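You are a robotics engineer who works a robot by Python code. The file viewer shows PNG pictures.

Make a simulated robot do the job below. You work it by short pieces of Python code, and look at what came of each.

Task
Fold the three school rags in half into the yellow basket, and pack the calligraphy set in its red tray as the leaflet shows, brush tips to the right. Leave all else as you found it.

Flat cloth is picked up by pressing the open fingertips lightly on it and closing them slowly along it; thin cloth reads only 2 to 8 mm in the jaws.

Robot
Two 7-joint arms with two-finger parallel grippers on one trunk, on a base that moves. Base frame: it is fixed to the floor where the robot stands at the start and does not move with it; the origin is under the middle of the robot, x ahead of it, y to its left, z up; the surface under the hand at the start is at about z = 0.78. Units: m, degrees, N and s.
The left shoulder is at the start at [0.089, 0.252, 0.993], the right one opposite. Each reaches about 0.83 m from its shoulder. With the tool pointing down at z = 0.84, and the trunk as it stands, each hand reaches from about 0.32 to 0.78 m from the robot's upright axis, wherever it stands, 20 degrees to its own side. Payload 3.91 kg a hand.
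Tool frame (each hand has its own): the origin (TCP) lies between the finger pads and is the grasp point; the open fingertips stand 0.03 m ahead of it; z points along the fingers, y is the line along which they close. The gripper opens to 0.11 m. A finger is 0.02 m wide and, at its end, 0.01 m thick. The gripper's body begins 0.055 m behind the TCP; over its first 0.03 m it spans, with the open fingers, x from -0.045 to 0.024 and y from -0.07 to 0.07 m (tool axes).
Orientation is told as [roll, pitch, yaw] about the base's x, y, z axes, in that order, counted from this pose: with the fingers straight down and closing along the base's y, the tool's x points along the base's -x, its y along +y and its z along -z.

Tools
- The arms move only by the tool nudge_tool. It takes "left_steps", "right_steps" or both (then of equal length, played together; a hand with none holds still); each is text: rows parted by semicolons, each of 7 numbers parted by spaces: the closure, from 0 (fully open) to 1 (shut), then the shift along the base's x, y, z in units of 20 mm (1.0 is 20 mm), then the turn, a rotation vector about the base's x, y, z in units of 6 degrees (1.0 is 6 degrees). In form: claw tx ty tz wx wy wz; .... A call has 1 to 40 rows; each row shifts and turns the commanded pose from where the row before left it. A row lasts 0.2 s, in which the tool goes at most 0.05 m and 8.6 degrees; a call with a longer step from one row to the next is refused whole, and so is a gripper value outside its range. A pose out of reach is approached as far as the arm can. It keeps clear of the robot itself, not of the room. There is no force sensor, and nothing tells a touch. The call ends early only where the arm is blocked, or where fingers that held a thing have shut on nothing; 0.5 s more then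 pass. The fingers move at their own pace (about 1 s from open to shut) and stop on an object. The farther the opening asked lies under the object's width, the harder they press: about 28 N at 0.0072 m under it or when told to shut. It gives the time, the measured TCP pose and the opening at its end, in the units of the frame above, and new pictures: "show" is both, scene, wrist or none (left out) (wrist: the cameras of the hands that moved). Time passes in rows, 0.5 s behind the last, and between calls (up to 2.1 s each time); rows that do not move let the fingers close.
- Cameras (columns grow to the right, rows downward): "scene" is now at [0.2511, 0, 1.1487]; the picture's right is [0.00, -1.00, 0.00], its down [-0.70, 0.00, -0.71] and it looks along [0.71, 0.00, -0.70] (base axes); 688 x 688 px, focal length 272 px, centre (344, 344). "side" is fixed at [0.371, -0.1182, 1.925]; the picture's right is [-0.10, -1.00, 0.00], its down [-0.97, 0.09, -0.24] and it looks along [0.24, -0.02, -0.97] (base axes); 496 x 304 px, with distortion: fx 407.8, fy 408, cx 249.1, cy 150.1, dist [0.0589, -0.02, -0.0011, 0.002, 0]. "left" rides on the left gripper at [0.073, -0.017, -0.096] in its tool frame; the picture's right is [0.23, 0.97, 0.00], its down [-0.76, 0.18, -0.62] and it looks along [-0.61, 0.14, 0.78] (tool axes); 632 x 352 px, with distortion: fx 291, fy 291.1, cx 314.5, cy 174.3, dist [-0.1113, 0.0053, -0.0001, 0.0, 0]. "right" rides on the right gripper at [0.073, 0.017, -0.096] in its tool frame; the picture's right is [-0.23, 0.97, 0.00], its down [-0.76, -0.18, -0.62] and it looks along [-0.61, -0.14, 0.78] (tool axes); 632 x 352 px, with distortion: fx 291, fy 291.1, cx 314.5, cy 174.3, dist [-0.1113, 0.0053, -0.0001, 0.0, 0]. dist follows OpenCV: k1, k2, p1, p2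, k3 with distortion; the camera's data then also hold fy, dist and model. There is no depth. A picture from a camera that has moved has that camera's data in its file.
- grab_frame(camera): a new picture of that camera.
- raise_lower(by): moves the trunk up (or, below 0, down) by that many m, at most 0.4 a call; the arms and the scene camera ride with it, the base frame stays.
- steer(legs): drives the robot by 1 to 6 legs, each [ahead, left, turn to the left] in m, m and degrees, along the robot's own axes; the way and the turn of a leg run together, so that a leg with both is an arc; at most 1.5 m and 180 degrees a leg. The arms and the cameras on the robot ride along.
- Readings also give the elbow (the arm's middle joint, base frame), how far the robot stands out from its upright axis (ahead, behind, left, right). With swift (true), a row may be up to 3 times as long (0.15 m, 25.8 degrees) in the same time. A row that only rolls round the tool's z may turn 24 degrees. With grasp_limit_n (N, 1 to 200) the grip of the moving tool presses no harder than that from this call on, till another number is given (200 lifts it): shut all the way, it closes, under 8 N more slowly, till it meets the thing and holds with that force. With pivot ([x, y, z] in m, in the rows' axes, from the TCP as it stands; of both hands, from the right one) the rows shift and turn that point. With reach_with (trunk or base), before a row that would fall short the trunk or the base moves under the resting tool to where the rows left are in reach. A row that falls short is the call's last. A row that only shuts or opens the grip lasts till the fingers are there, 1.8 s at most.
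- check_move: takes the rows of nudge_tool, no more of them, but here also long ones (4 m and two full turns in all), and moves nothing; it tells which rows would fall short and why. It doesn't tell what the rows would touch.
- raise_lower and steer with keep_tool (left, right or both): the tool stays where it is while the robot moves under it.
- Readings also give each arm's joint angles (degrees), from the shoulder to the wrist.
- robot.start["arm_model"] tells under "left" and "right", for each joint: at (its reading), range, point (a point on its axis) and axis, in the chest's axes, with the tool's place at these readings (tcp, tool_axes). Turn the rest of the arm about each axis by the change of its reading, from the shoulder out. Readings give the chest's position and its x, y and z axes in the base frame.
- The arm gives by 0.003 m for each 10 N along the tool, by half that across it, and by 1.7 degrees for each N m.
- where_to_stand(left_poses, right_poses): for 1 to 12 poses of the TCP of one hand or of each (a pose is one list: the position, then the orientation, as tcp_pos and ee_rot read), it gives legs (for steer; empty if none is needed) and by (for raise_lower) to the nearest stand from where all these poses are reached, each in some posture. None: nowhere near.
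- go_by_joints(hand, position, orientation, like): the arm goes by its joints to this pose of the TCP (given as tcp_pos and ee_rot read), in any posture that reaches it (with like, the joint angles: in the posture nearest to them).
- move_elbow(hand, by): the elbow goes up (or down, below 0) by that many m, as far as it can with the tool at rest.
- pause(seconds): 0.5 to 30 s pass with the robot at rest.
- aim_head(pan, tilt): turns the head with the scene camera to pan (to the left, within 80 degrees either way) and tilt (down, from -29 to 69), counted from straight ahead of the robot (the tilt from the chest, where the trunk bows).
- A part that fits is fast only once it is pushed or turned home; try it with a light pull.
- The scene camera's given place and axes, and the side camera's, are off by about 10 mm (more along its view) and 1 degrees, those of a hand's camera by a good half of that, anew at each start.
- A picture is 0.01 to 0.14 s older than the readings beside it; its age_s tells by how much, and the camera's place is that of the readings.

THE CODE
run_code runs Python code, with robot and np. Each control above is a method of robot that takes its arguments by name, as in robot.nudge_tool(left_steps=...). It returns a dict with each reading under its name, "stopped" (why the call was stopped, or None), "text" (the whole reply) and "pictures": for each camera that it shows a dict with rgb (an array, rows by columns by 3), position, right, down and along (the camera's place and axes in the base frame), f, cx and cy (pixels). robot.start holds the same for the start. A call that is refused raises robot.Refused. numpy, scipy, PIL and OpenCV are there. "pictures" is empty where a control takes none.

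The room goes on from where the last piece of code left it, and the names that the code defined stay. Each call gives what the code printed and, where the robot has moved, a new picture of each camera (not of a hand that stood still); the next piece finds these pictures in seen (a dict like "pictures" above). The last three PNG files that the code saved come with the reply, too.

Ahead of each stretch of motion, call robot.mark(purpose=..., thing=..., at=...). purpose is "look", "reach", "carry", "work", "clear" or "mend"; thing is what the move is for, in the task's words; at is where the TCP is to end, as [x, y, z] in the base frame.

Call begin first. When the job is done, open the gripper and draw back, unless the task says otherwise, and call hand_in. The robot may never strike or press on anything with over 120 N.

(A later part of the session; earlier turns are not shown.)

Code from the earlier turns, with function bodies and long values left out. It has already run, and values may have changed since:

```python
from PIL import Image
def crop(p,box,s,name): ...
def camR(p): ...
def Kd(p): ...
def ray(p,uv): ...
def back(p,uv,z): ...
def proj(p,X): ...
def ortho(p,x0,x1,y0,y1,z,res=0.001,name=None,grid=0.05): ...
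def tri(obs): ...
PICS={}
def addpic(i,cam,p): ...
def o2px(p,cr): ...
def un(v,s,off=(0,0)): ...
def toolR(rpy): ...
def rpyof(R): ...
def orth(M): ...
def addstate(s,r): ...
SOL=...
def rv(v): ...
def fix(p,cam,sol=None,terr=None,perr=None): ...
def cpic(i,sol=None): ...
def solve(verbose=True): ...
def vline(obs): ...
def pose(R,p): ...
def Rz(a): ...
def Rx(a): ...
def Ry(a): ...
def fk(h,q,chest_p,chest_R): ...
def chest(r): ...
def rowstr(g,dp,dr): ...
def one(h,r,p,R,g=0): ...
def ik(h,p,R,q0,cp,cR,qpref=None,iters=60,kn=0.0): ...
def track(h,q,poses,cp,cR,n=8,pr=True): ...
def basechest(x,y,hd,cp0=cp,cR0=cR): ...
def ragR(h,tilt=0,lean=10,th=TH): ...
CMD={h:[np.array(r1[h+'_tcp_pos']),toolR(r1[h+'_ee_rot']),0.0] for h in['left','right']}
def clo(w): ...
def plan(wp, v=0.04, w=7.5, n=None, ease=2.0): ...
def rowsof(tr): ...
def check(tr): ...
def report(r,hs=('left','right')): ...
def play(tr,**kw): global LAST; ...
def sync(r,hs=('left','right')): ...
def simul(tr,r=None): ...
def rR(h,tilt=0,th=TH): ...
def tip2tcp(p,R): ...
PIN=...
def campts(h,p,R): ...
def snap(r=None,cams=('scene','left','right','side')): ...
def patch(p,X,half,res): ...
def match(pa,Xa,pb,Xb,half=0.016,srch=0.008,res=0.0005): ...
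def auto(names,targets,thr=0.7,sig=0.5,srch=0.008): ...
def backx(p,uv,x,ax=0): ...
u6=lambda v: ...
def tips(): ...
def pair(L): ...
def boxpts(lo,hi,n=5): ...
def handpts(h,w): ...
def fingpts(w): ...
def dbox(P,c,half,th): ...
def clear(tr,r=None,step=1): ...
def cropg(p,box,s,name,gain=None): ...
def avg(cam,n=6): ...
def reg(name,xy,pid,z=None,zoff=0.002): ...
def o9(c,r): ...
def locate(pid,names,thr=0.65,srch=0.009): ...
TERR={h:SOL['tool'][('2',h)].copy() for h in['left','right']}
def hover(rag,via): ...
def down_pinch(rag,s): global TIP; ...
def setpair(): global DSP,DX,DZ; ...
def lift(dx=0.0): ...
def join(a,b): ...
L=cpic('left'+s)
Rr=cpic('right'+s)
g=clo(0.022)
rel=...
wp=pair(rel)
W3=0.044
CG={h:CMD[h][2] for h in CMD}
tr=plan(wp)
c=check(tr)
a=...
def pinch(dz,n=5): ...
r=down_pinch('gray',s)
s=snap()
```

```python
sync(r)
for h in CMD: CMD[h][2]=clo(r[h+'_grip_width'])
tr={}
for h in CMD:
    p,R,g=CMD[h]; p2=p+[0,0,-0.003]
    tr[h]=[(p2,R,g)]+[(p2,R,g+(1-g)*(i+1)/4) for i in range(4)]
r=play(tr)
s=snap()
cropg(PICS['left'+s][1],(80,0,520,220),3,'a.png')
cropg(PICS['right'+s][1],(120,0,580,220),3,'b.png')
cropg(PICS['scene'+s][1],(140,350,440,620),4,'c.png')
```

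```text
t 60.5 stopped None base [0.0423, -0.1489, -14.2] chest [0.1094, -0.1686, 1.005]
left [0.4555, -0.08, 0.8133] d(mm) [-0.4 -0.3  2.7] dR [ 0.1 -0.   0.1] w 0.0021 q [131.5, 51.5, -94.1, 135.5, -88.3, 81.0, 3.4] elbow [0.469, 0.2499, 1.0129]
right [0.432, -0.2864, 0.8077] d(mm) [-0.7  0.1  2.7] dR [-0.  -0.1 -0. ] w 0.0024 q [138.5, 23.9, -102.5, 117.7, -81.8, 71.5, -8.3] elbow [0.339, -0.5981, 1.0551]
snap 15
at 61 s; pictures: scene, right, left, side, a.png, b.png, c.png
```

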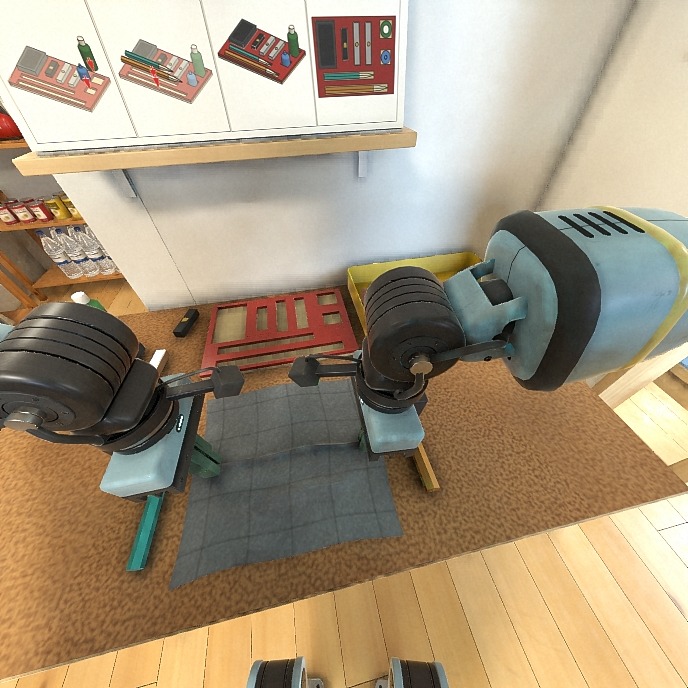

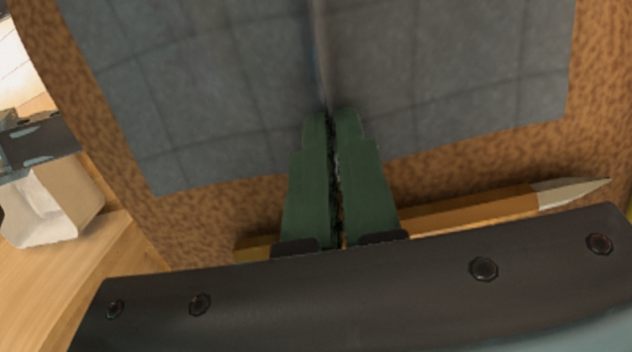

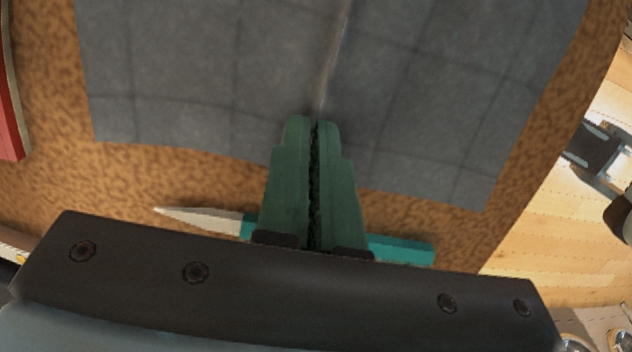

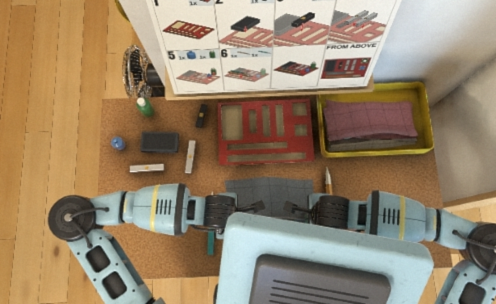

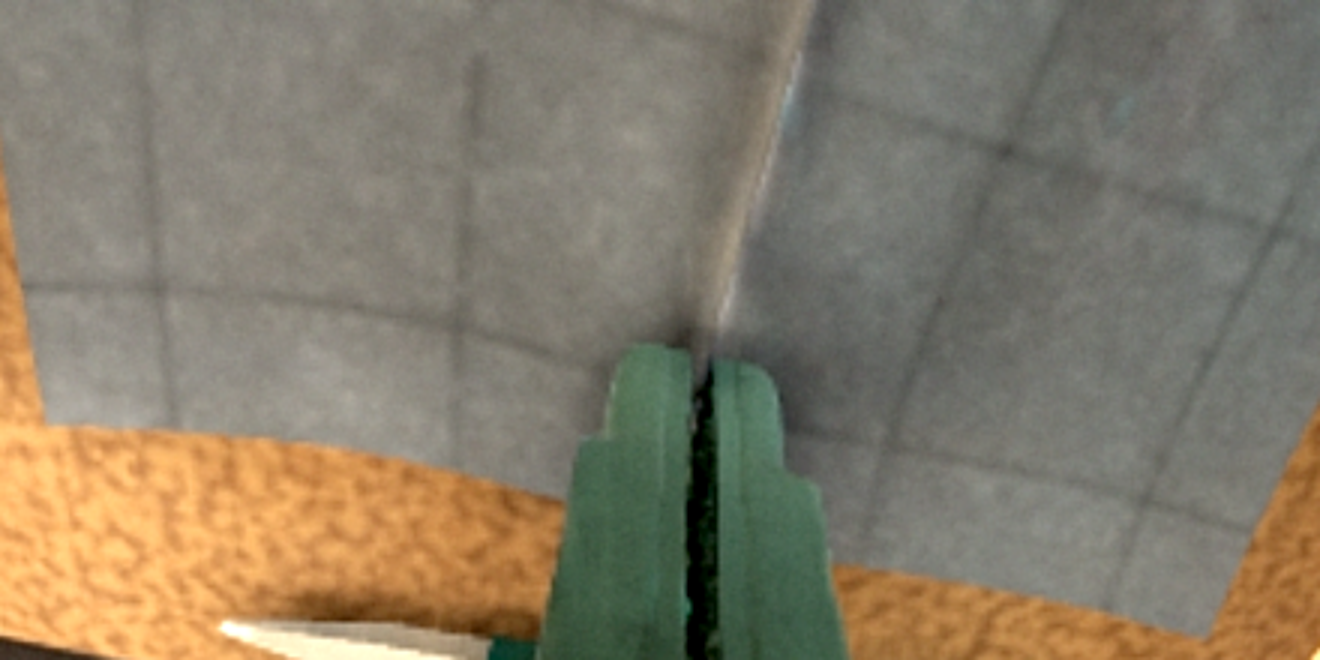

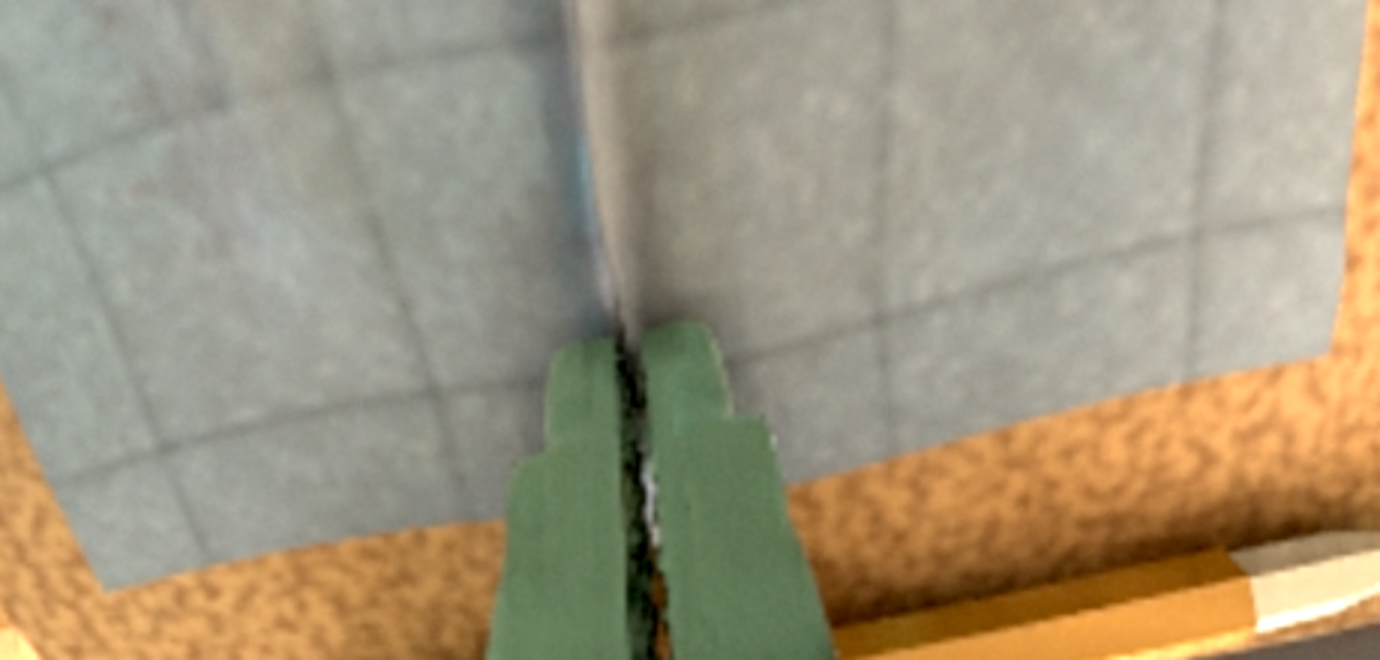

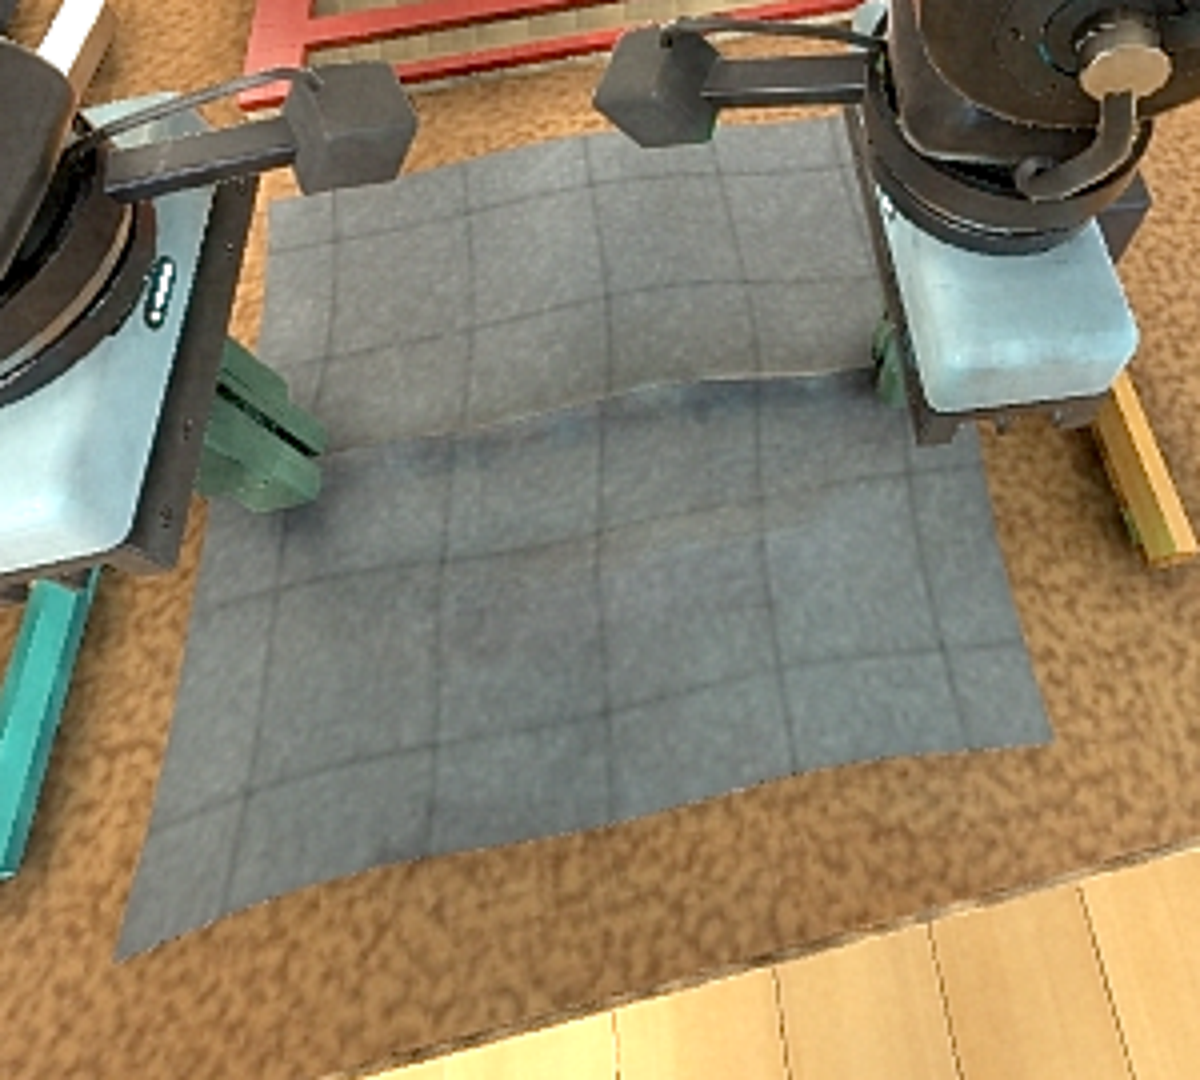

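```python
c0=setpair()
DX={'left':0.001,'right':-0.001}; DZ={'left':0.0025,'right':-0.0045}
carry=[((0.49,-0.26,0.955),-3,24,1,0.9),((0.555,-0.42,0.96),-2,36,1,0.9),((0.625,-0.487,0.958),-2,50,1,0.8),((0.70,-0.493,0.932),-2,63,1,0.6),((0.772,-0.495,0.914),-2,66,1,0.45)]
tr=plan(join(lift(),pair(carry))); clear(tr); c=check(tr); print(c)
if c.startswith('every'):
    robot.mark(purpose="work",thing="gray school rag (fold in half, into the yellow basket)",at=list(map(float,tr['right'][-1][0])))
    r=play(tr); s=snap()
    crop(PICS['side'+s][1],(300,70,496,200),6,'b.png')
```

```text
centre [ 0.4443 -0.1831  0.778 ] spacing 0.2009595788545402
left 25 rows, ik err 0.000 qmin [ 132.   -7. -112.   60. -135.   64.    3.] qmax [152.  52. -83. 136. -77.  92.  14.] elbow [ 0.48 -0.07  1.06] {'table/fing': (7, 0), 'shelf/hand': (25, 21), 'farwall/fing': (31, 24)}
right 25 rows, ik err 0.000 qmin [ 130.   24. -102.   76. -118.   25.  -56.] qmax [155.  61. -92. 121. -76.  78.  -7.] elbow [ 0.27 -0.68  1.01] {'table/fing': (1, 0), 'rwall/fore': (20, 21), 'farwall/fing': (31, 24)}
every row is in reach
t 66.0 stopped None base [0.0423, -0.1489, -14.2] chest [0.1101, -0.1687, 1.0054]
left [0.749, -0.3899, 0.9275] d(mm) [-0.4  0.1 -1.1] dR [ 0.2  0.2 -0.1] w 0.0024 q [139.8, -7.1, -111.6, 60.6, -135.3, 63.9, 5.8] elbow [0.4809, -0.0731, 1.0611]
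right [0.7402, -0.5975, 0.9208] d(mm) [ 0.   0.6 -0.8] dR [-0.2 -0.3  0.1] w 0.0024 q [127.2, 43.9, -91.2, 76.4, -116.1, 26.4, -57.4] elbow [0.2662, -0.6829, 0.998]
snap 16
at 66 s; pictures: scene, right, left, side, b.png
```

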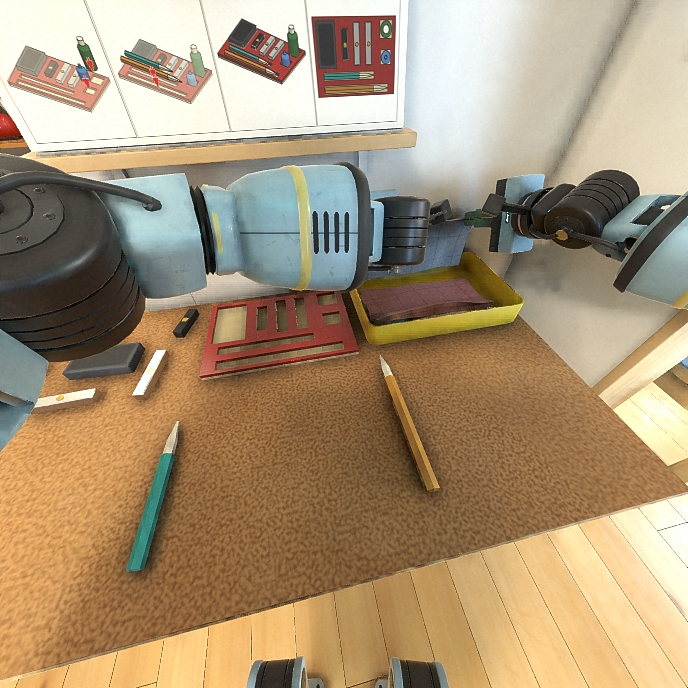

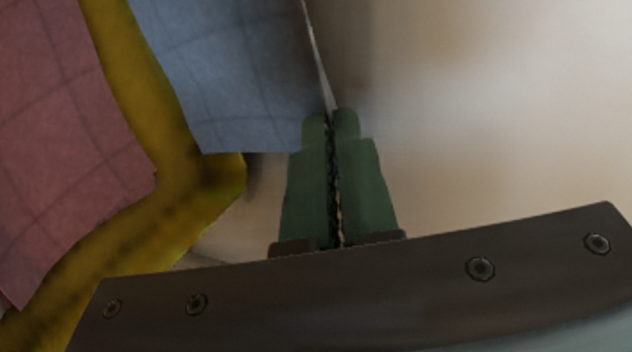

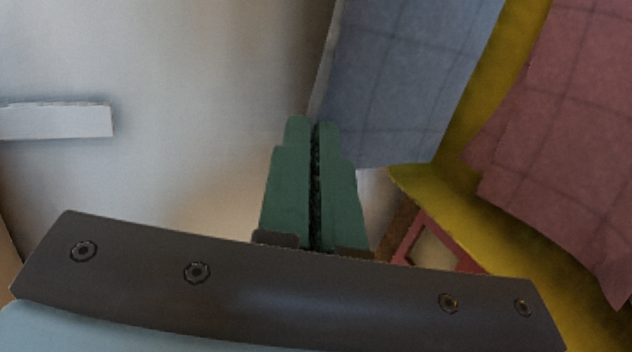

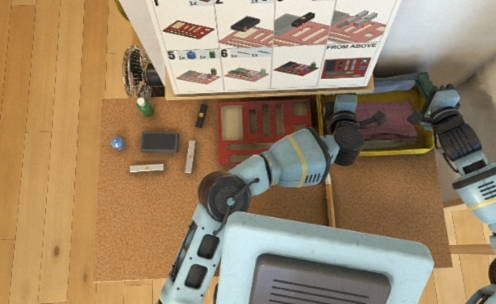

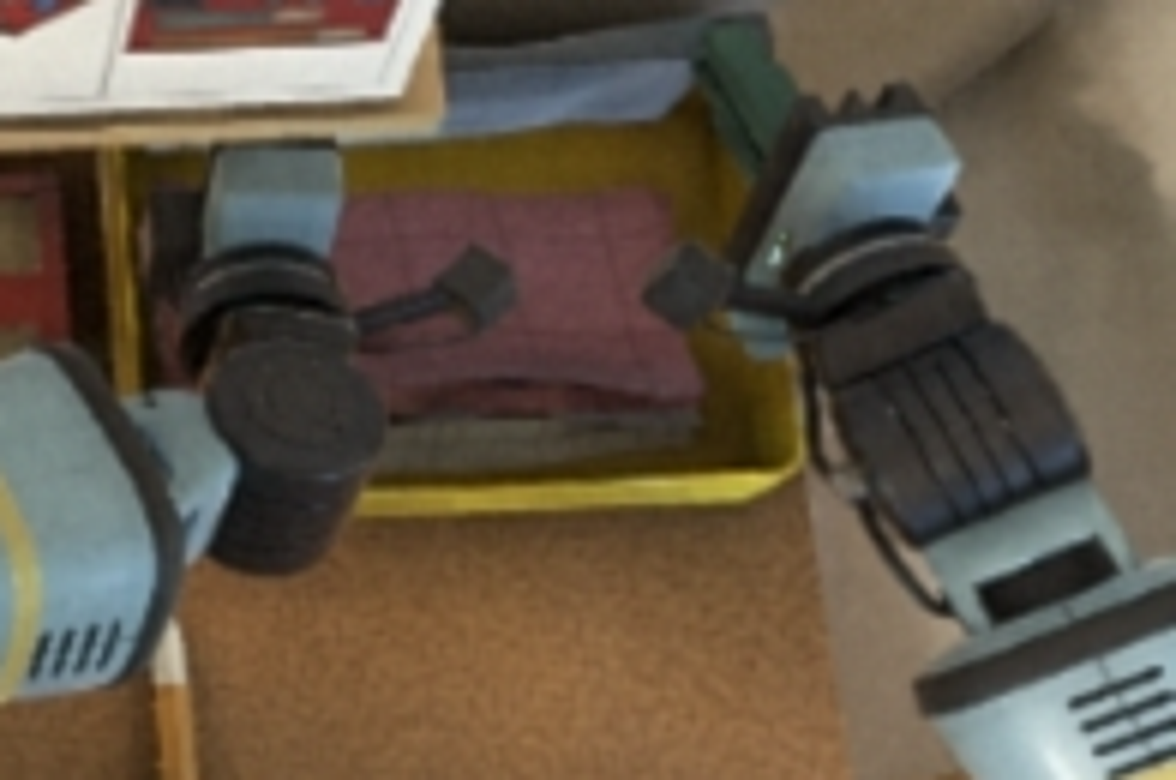

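```python
lay=[((0.748,-0.494,0.889),-2,56,1,0.35),((0.70,-0.493,0.847),-2,38,1,0.55),((0.647,-0.492,0.813),-2,20,1,0.55)]
tr=plan(pair(lay)); clear(tr); c=check(tr); print(c)
if c.startswith('every'):
    robot.mark(purpose="carry",thing="gray school rag into the yellow basket",at=list(map(float,tr['right'][-1][0])))
    r=play(tr)
    s=snap()
    cropg(PICS['left'+s][1],(100,0,400,200),4,'a.png')
    cropg(PICS['right'+s][1],(250,0,550,200),4,'b.png')
```

```text
left 15 rows, ik err 0.000 qmin [ 133.   -7. -111.   60. -135.   64.  -12.] qmax [140.  -5. -96.  62. -99.  76.   6.] elbow [ 0.49 -0.07  1.03] {'shelf/hand': (27, 0), 'farwall/fing': (32, 0), 'rimL/fing': (32, 13), 'rimN/fing': (22, 14), 'table/fing': (34, 14)}
right 15 rows, ik err 0.000 qmin [ 128.   44.  -97.   76. -115.   27.  -71.] qmax [133.  45. -91.  78. -85.  67. -58.] elbow [ 0.27 -0.68  1.02] {'farwall/fing': (32, 0), 'rwall/fore': (21, 14), 'rimR/hand': (35, 8), 'rimN/hand': (35, 8), 'rimR/fing': (35, 14), 'table/fing': (27, 14), 'rimN/fing': (17, 14)}
every row is in reach
t 70.3 stopped None base [0.0423, -0.1489, -14.2] chest [0.11, -0.1687, 1.0055]
left [0.6412, -0.3874, 0.8433] d(mm) [-0.3  0.2 -0.2] dR [0.1 0.  0.1] w 0.0021 q [132.6, -5.3, -95.7, 59.9, -99.3, 76.7, -11.8] elbow [0.489, -0.0672, 1.028]
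right [0.6312, -0.5953, 0.8353] d(mm) [-1.   0.4 -1.2] dR [ 0.2 -0.1 -0.1] w 0.0024 q [132.5, 44.0, -97.3, 76.5, -84.8, 67.0, -71.1] elbow [0.2642, -0.6831, 1.019]
snap 17
at 70 s; pictures: scene, right, left, side, a.png, b.png
```

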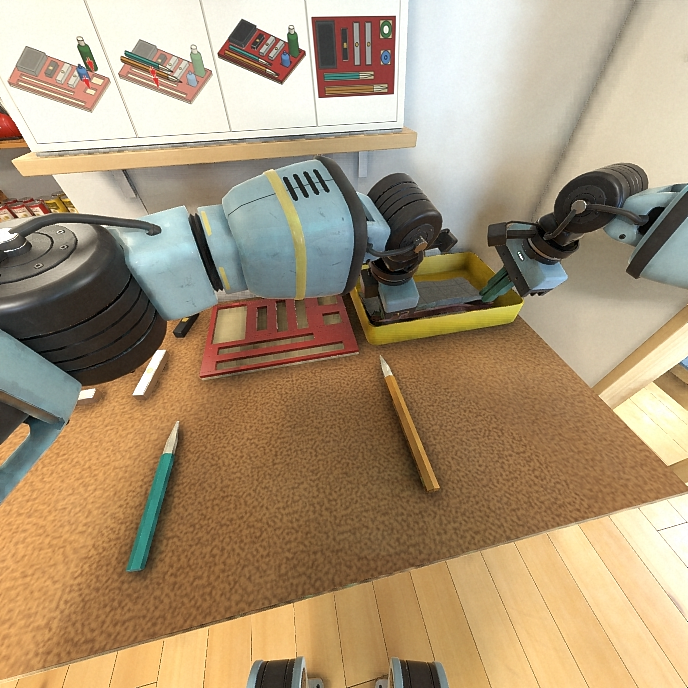

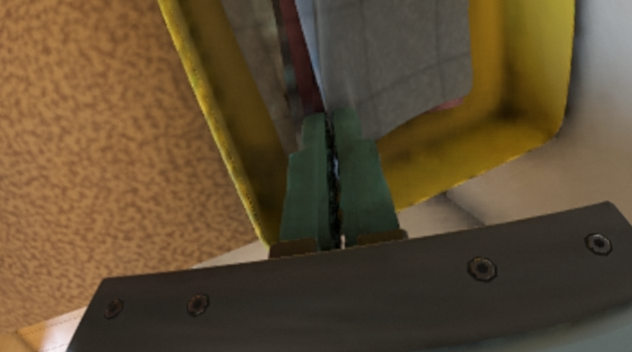

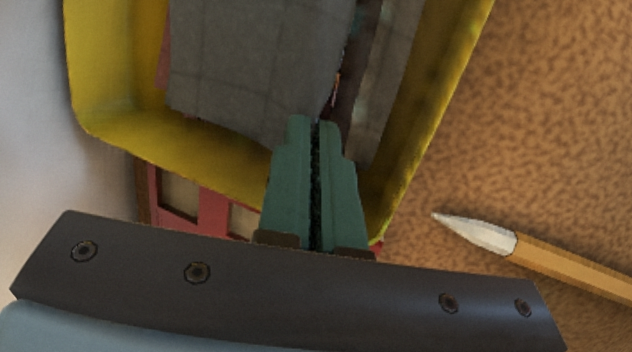

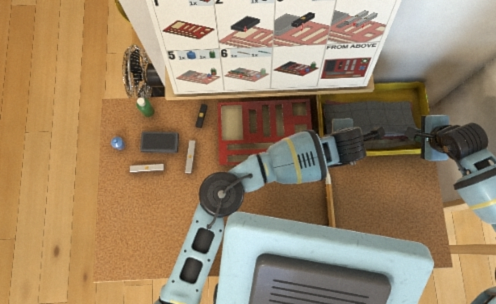

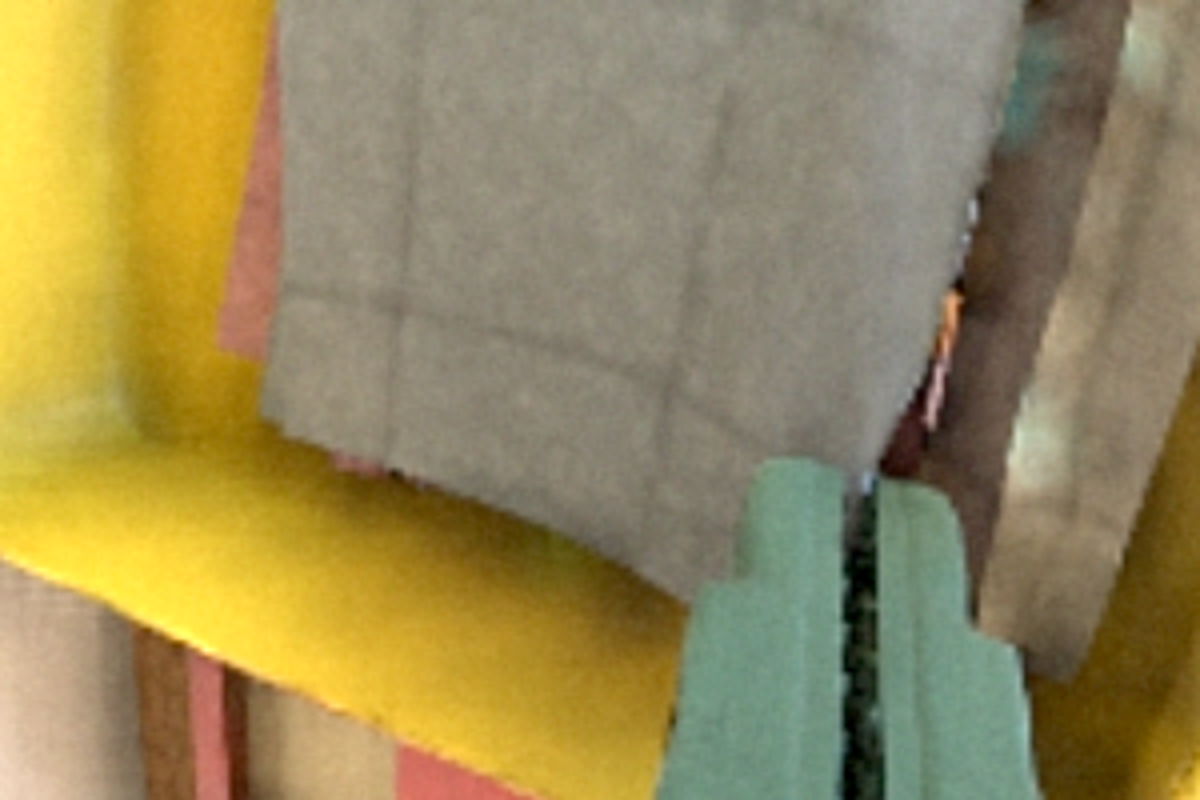

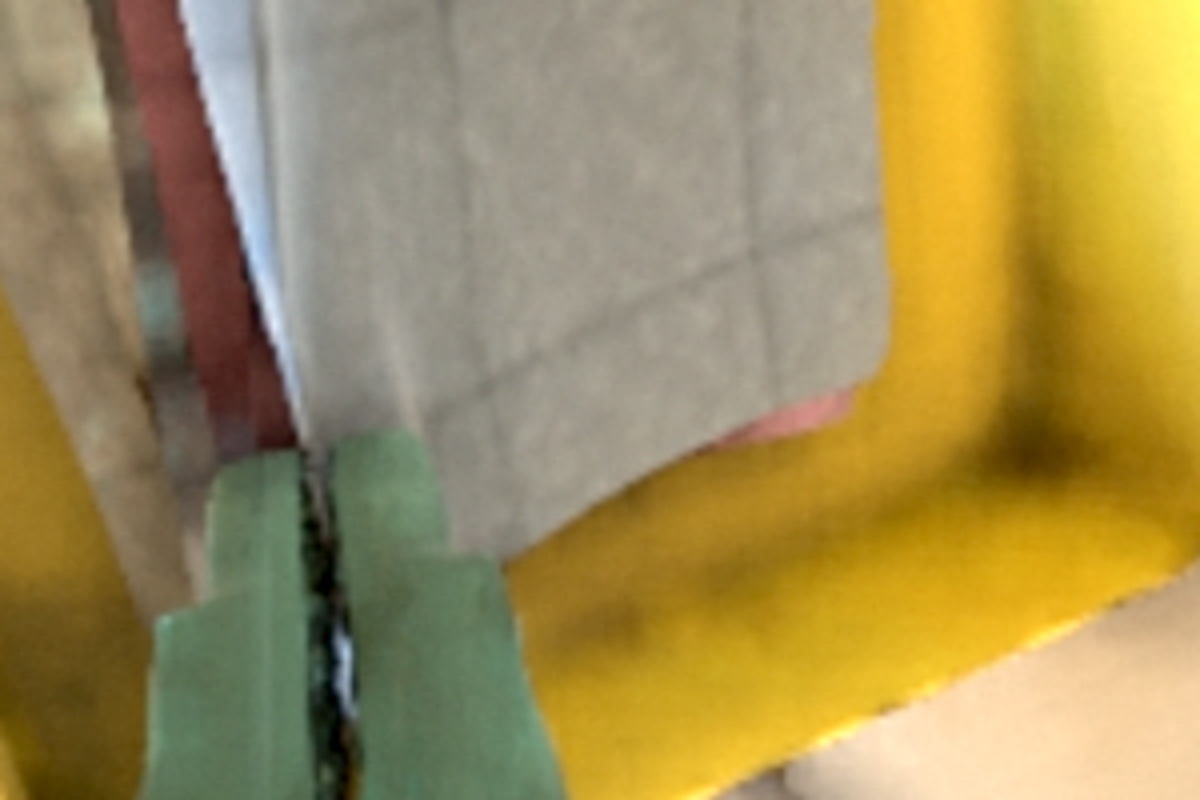

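```python
crop(PICS['scene5'][1],(360,270,530,350),8,'a.png')
crop(PICS['scene16'][1],(190,280,370,390),8,'b.png')
crop(PICS['left6'][1],(110,0,320,240),5,'c.png')
```

```text
at 70 s; pictures: a.png, b.png, c.png
```

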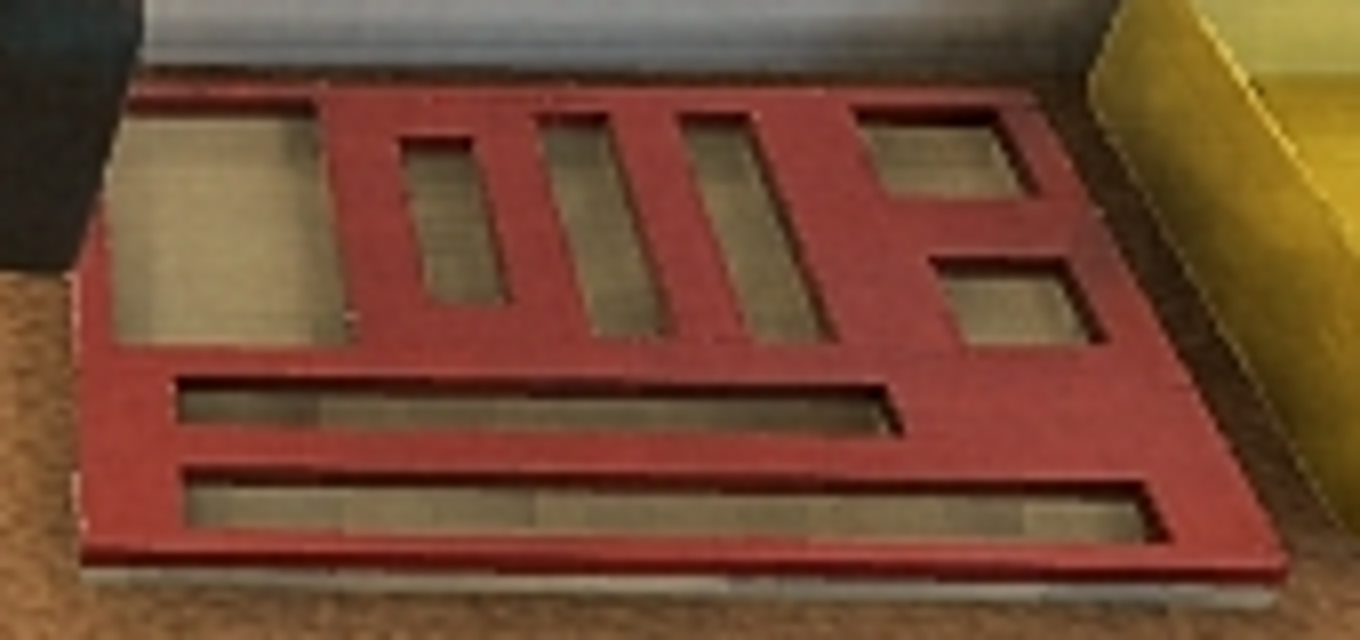

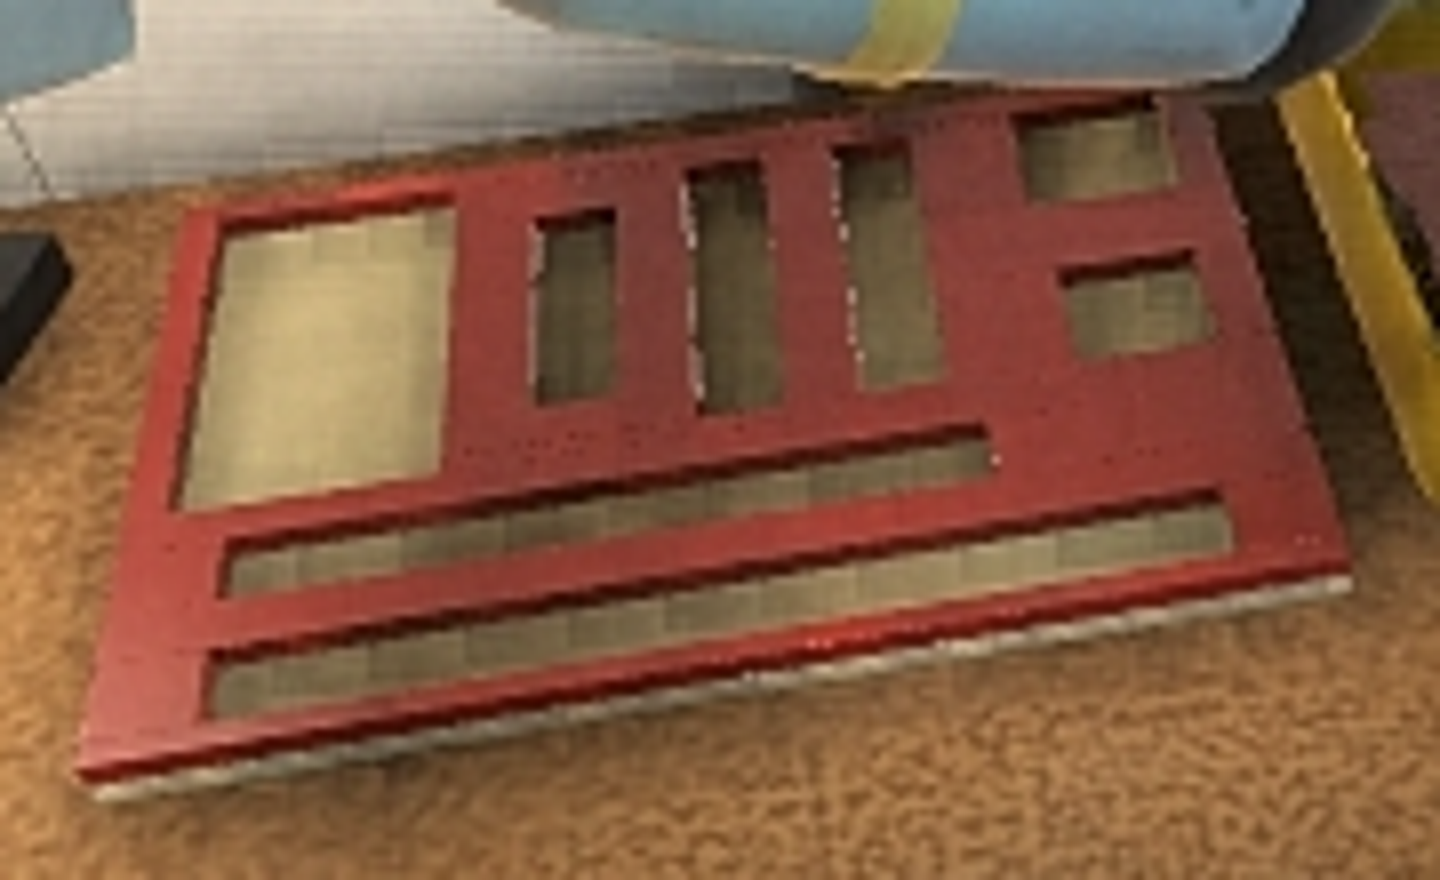

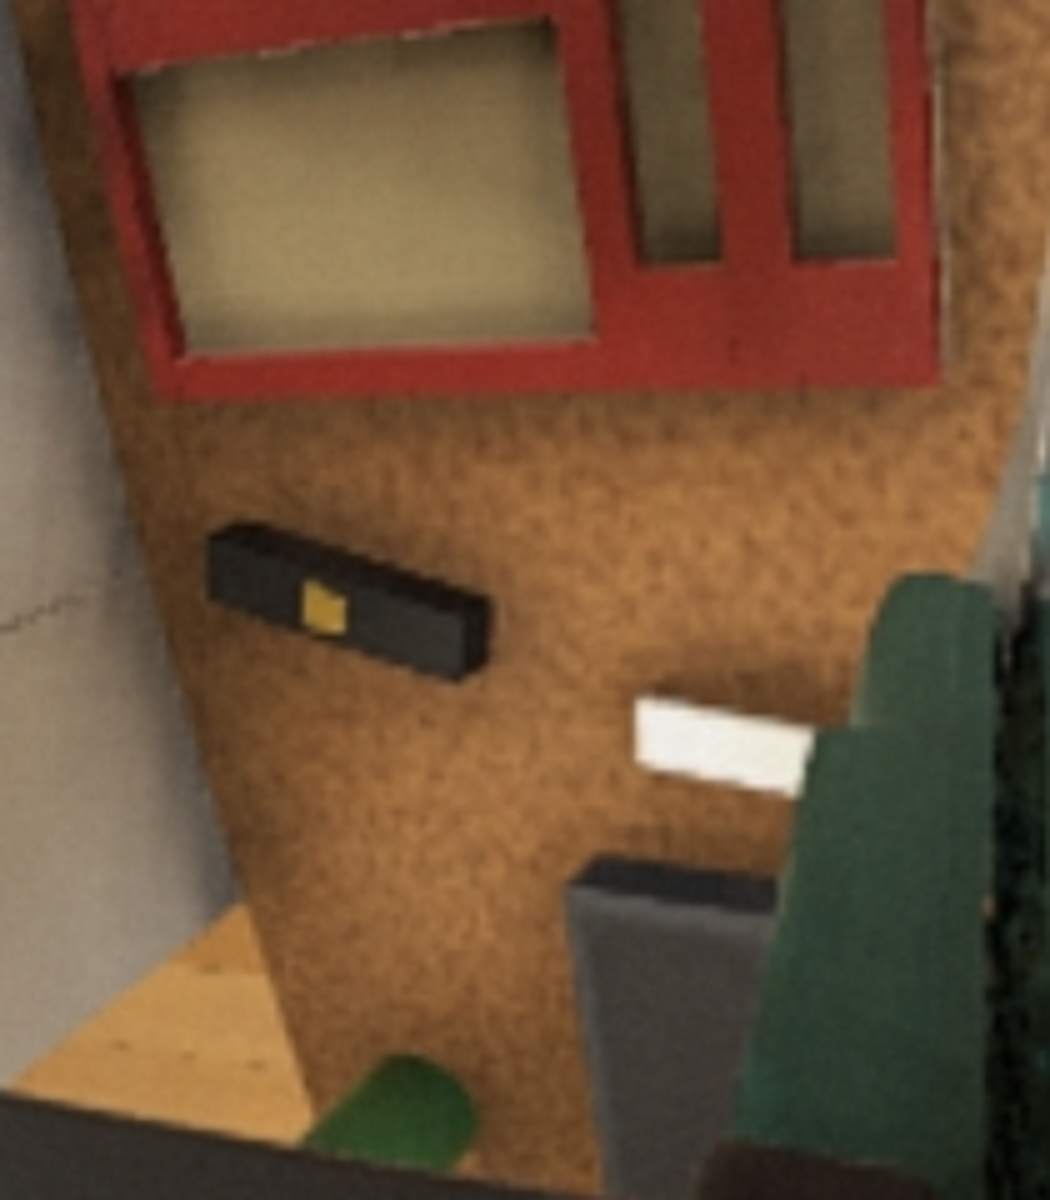

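```python
crop(PICS['scene0'][1],(210,262,370,372),9,'a.png')
crop(PICS['side0'][1],(100,88,220,182),11,'b.png')
crop(PICS['right5'][1],(395,0,585,235),5,'c.png')
```

```text
at 70 s; pictures: a.png, b.png, c.png
```

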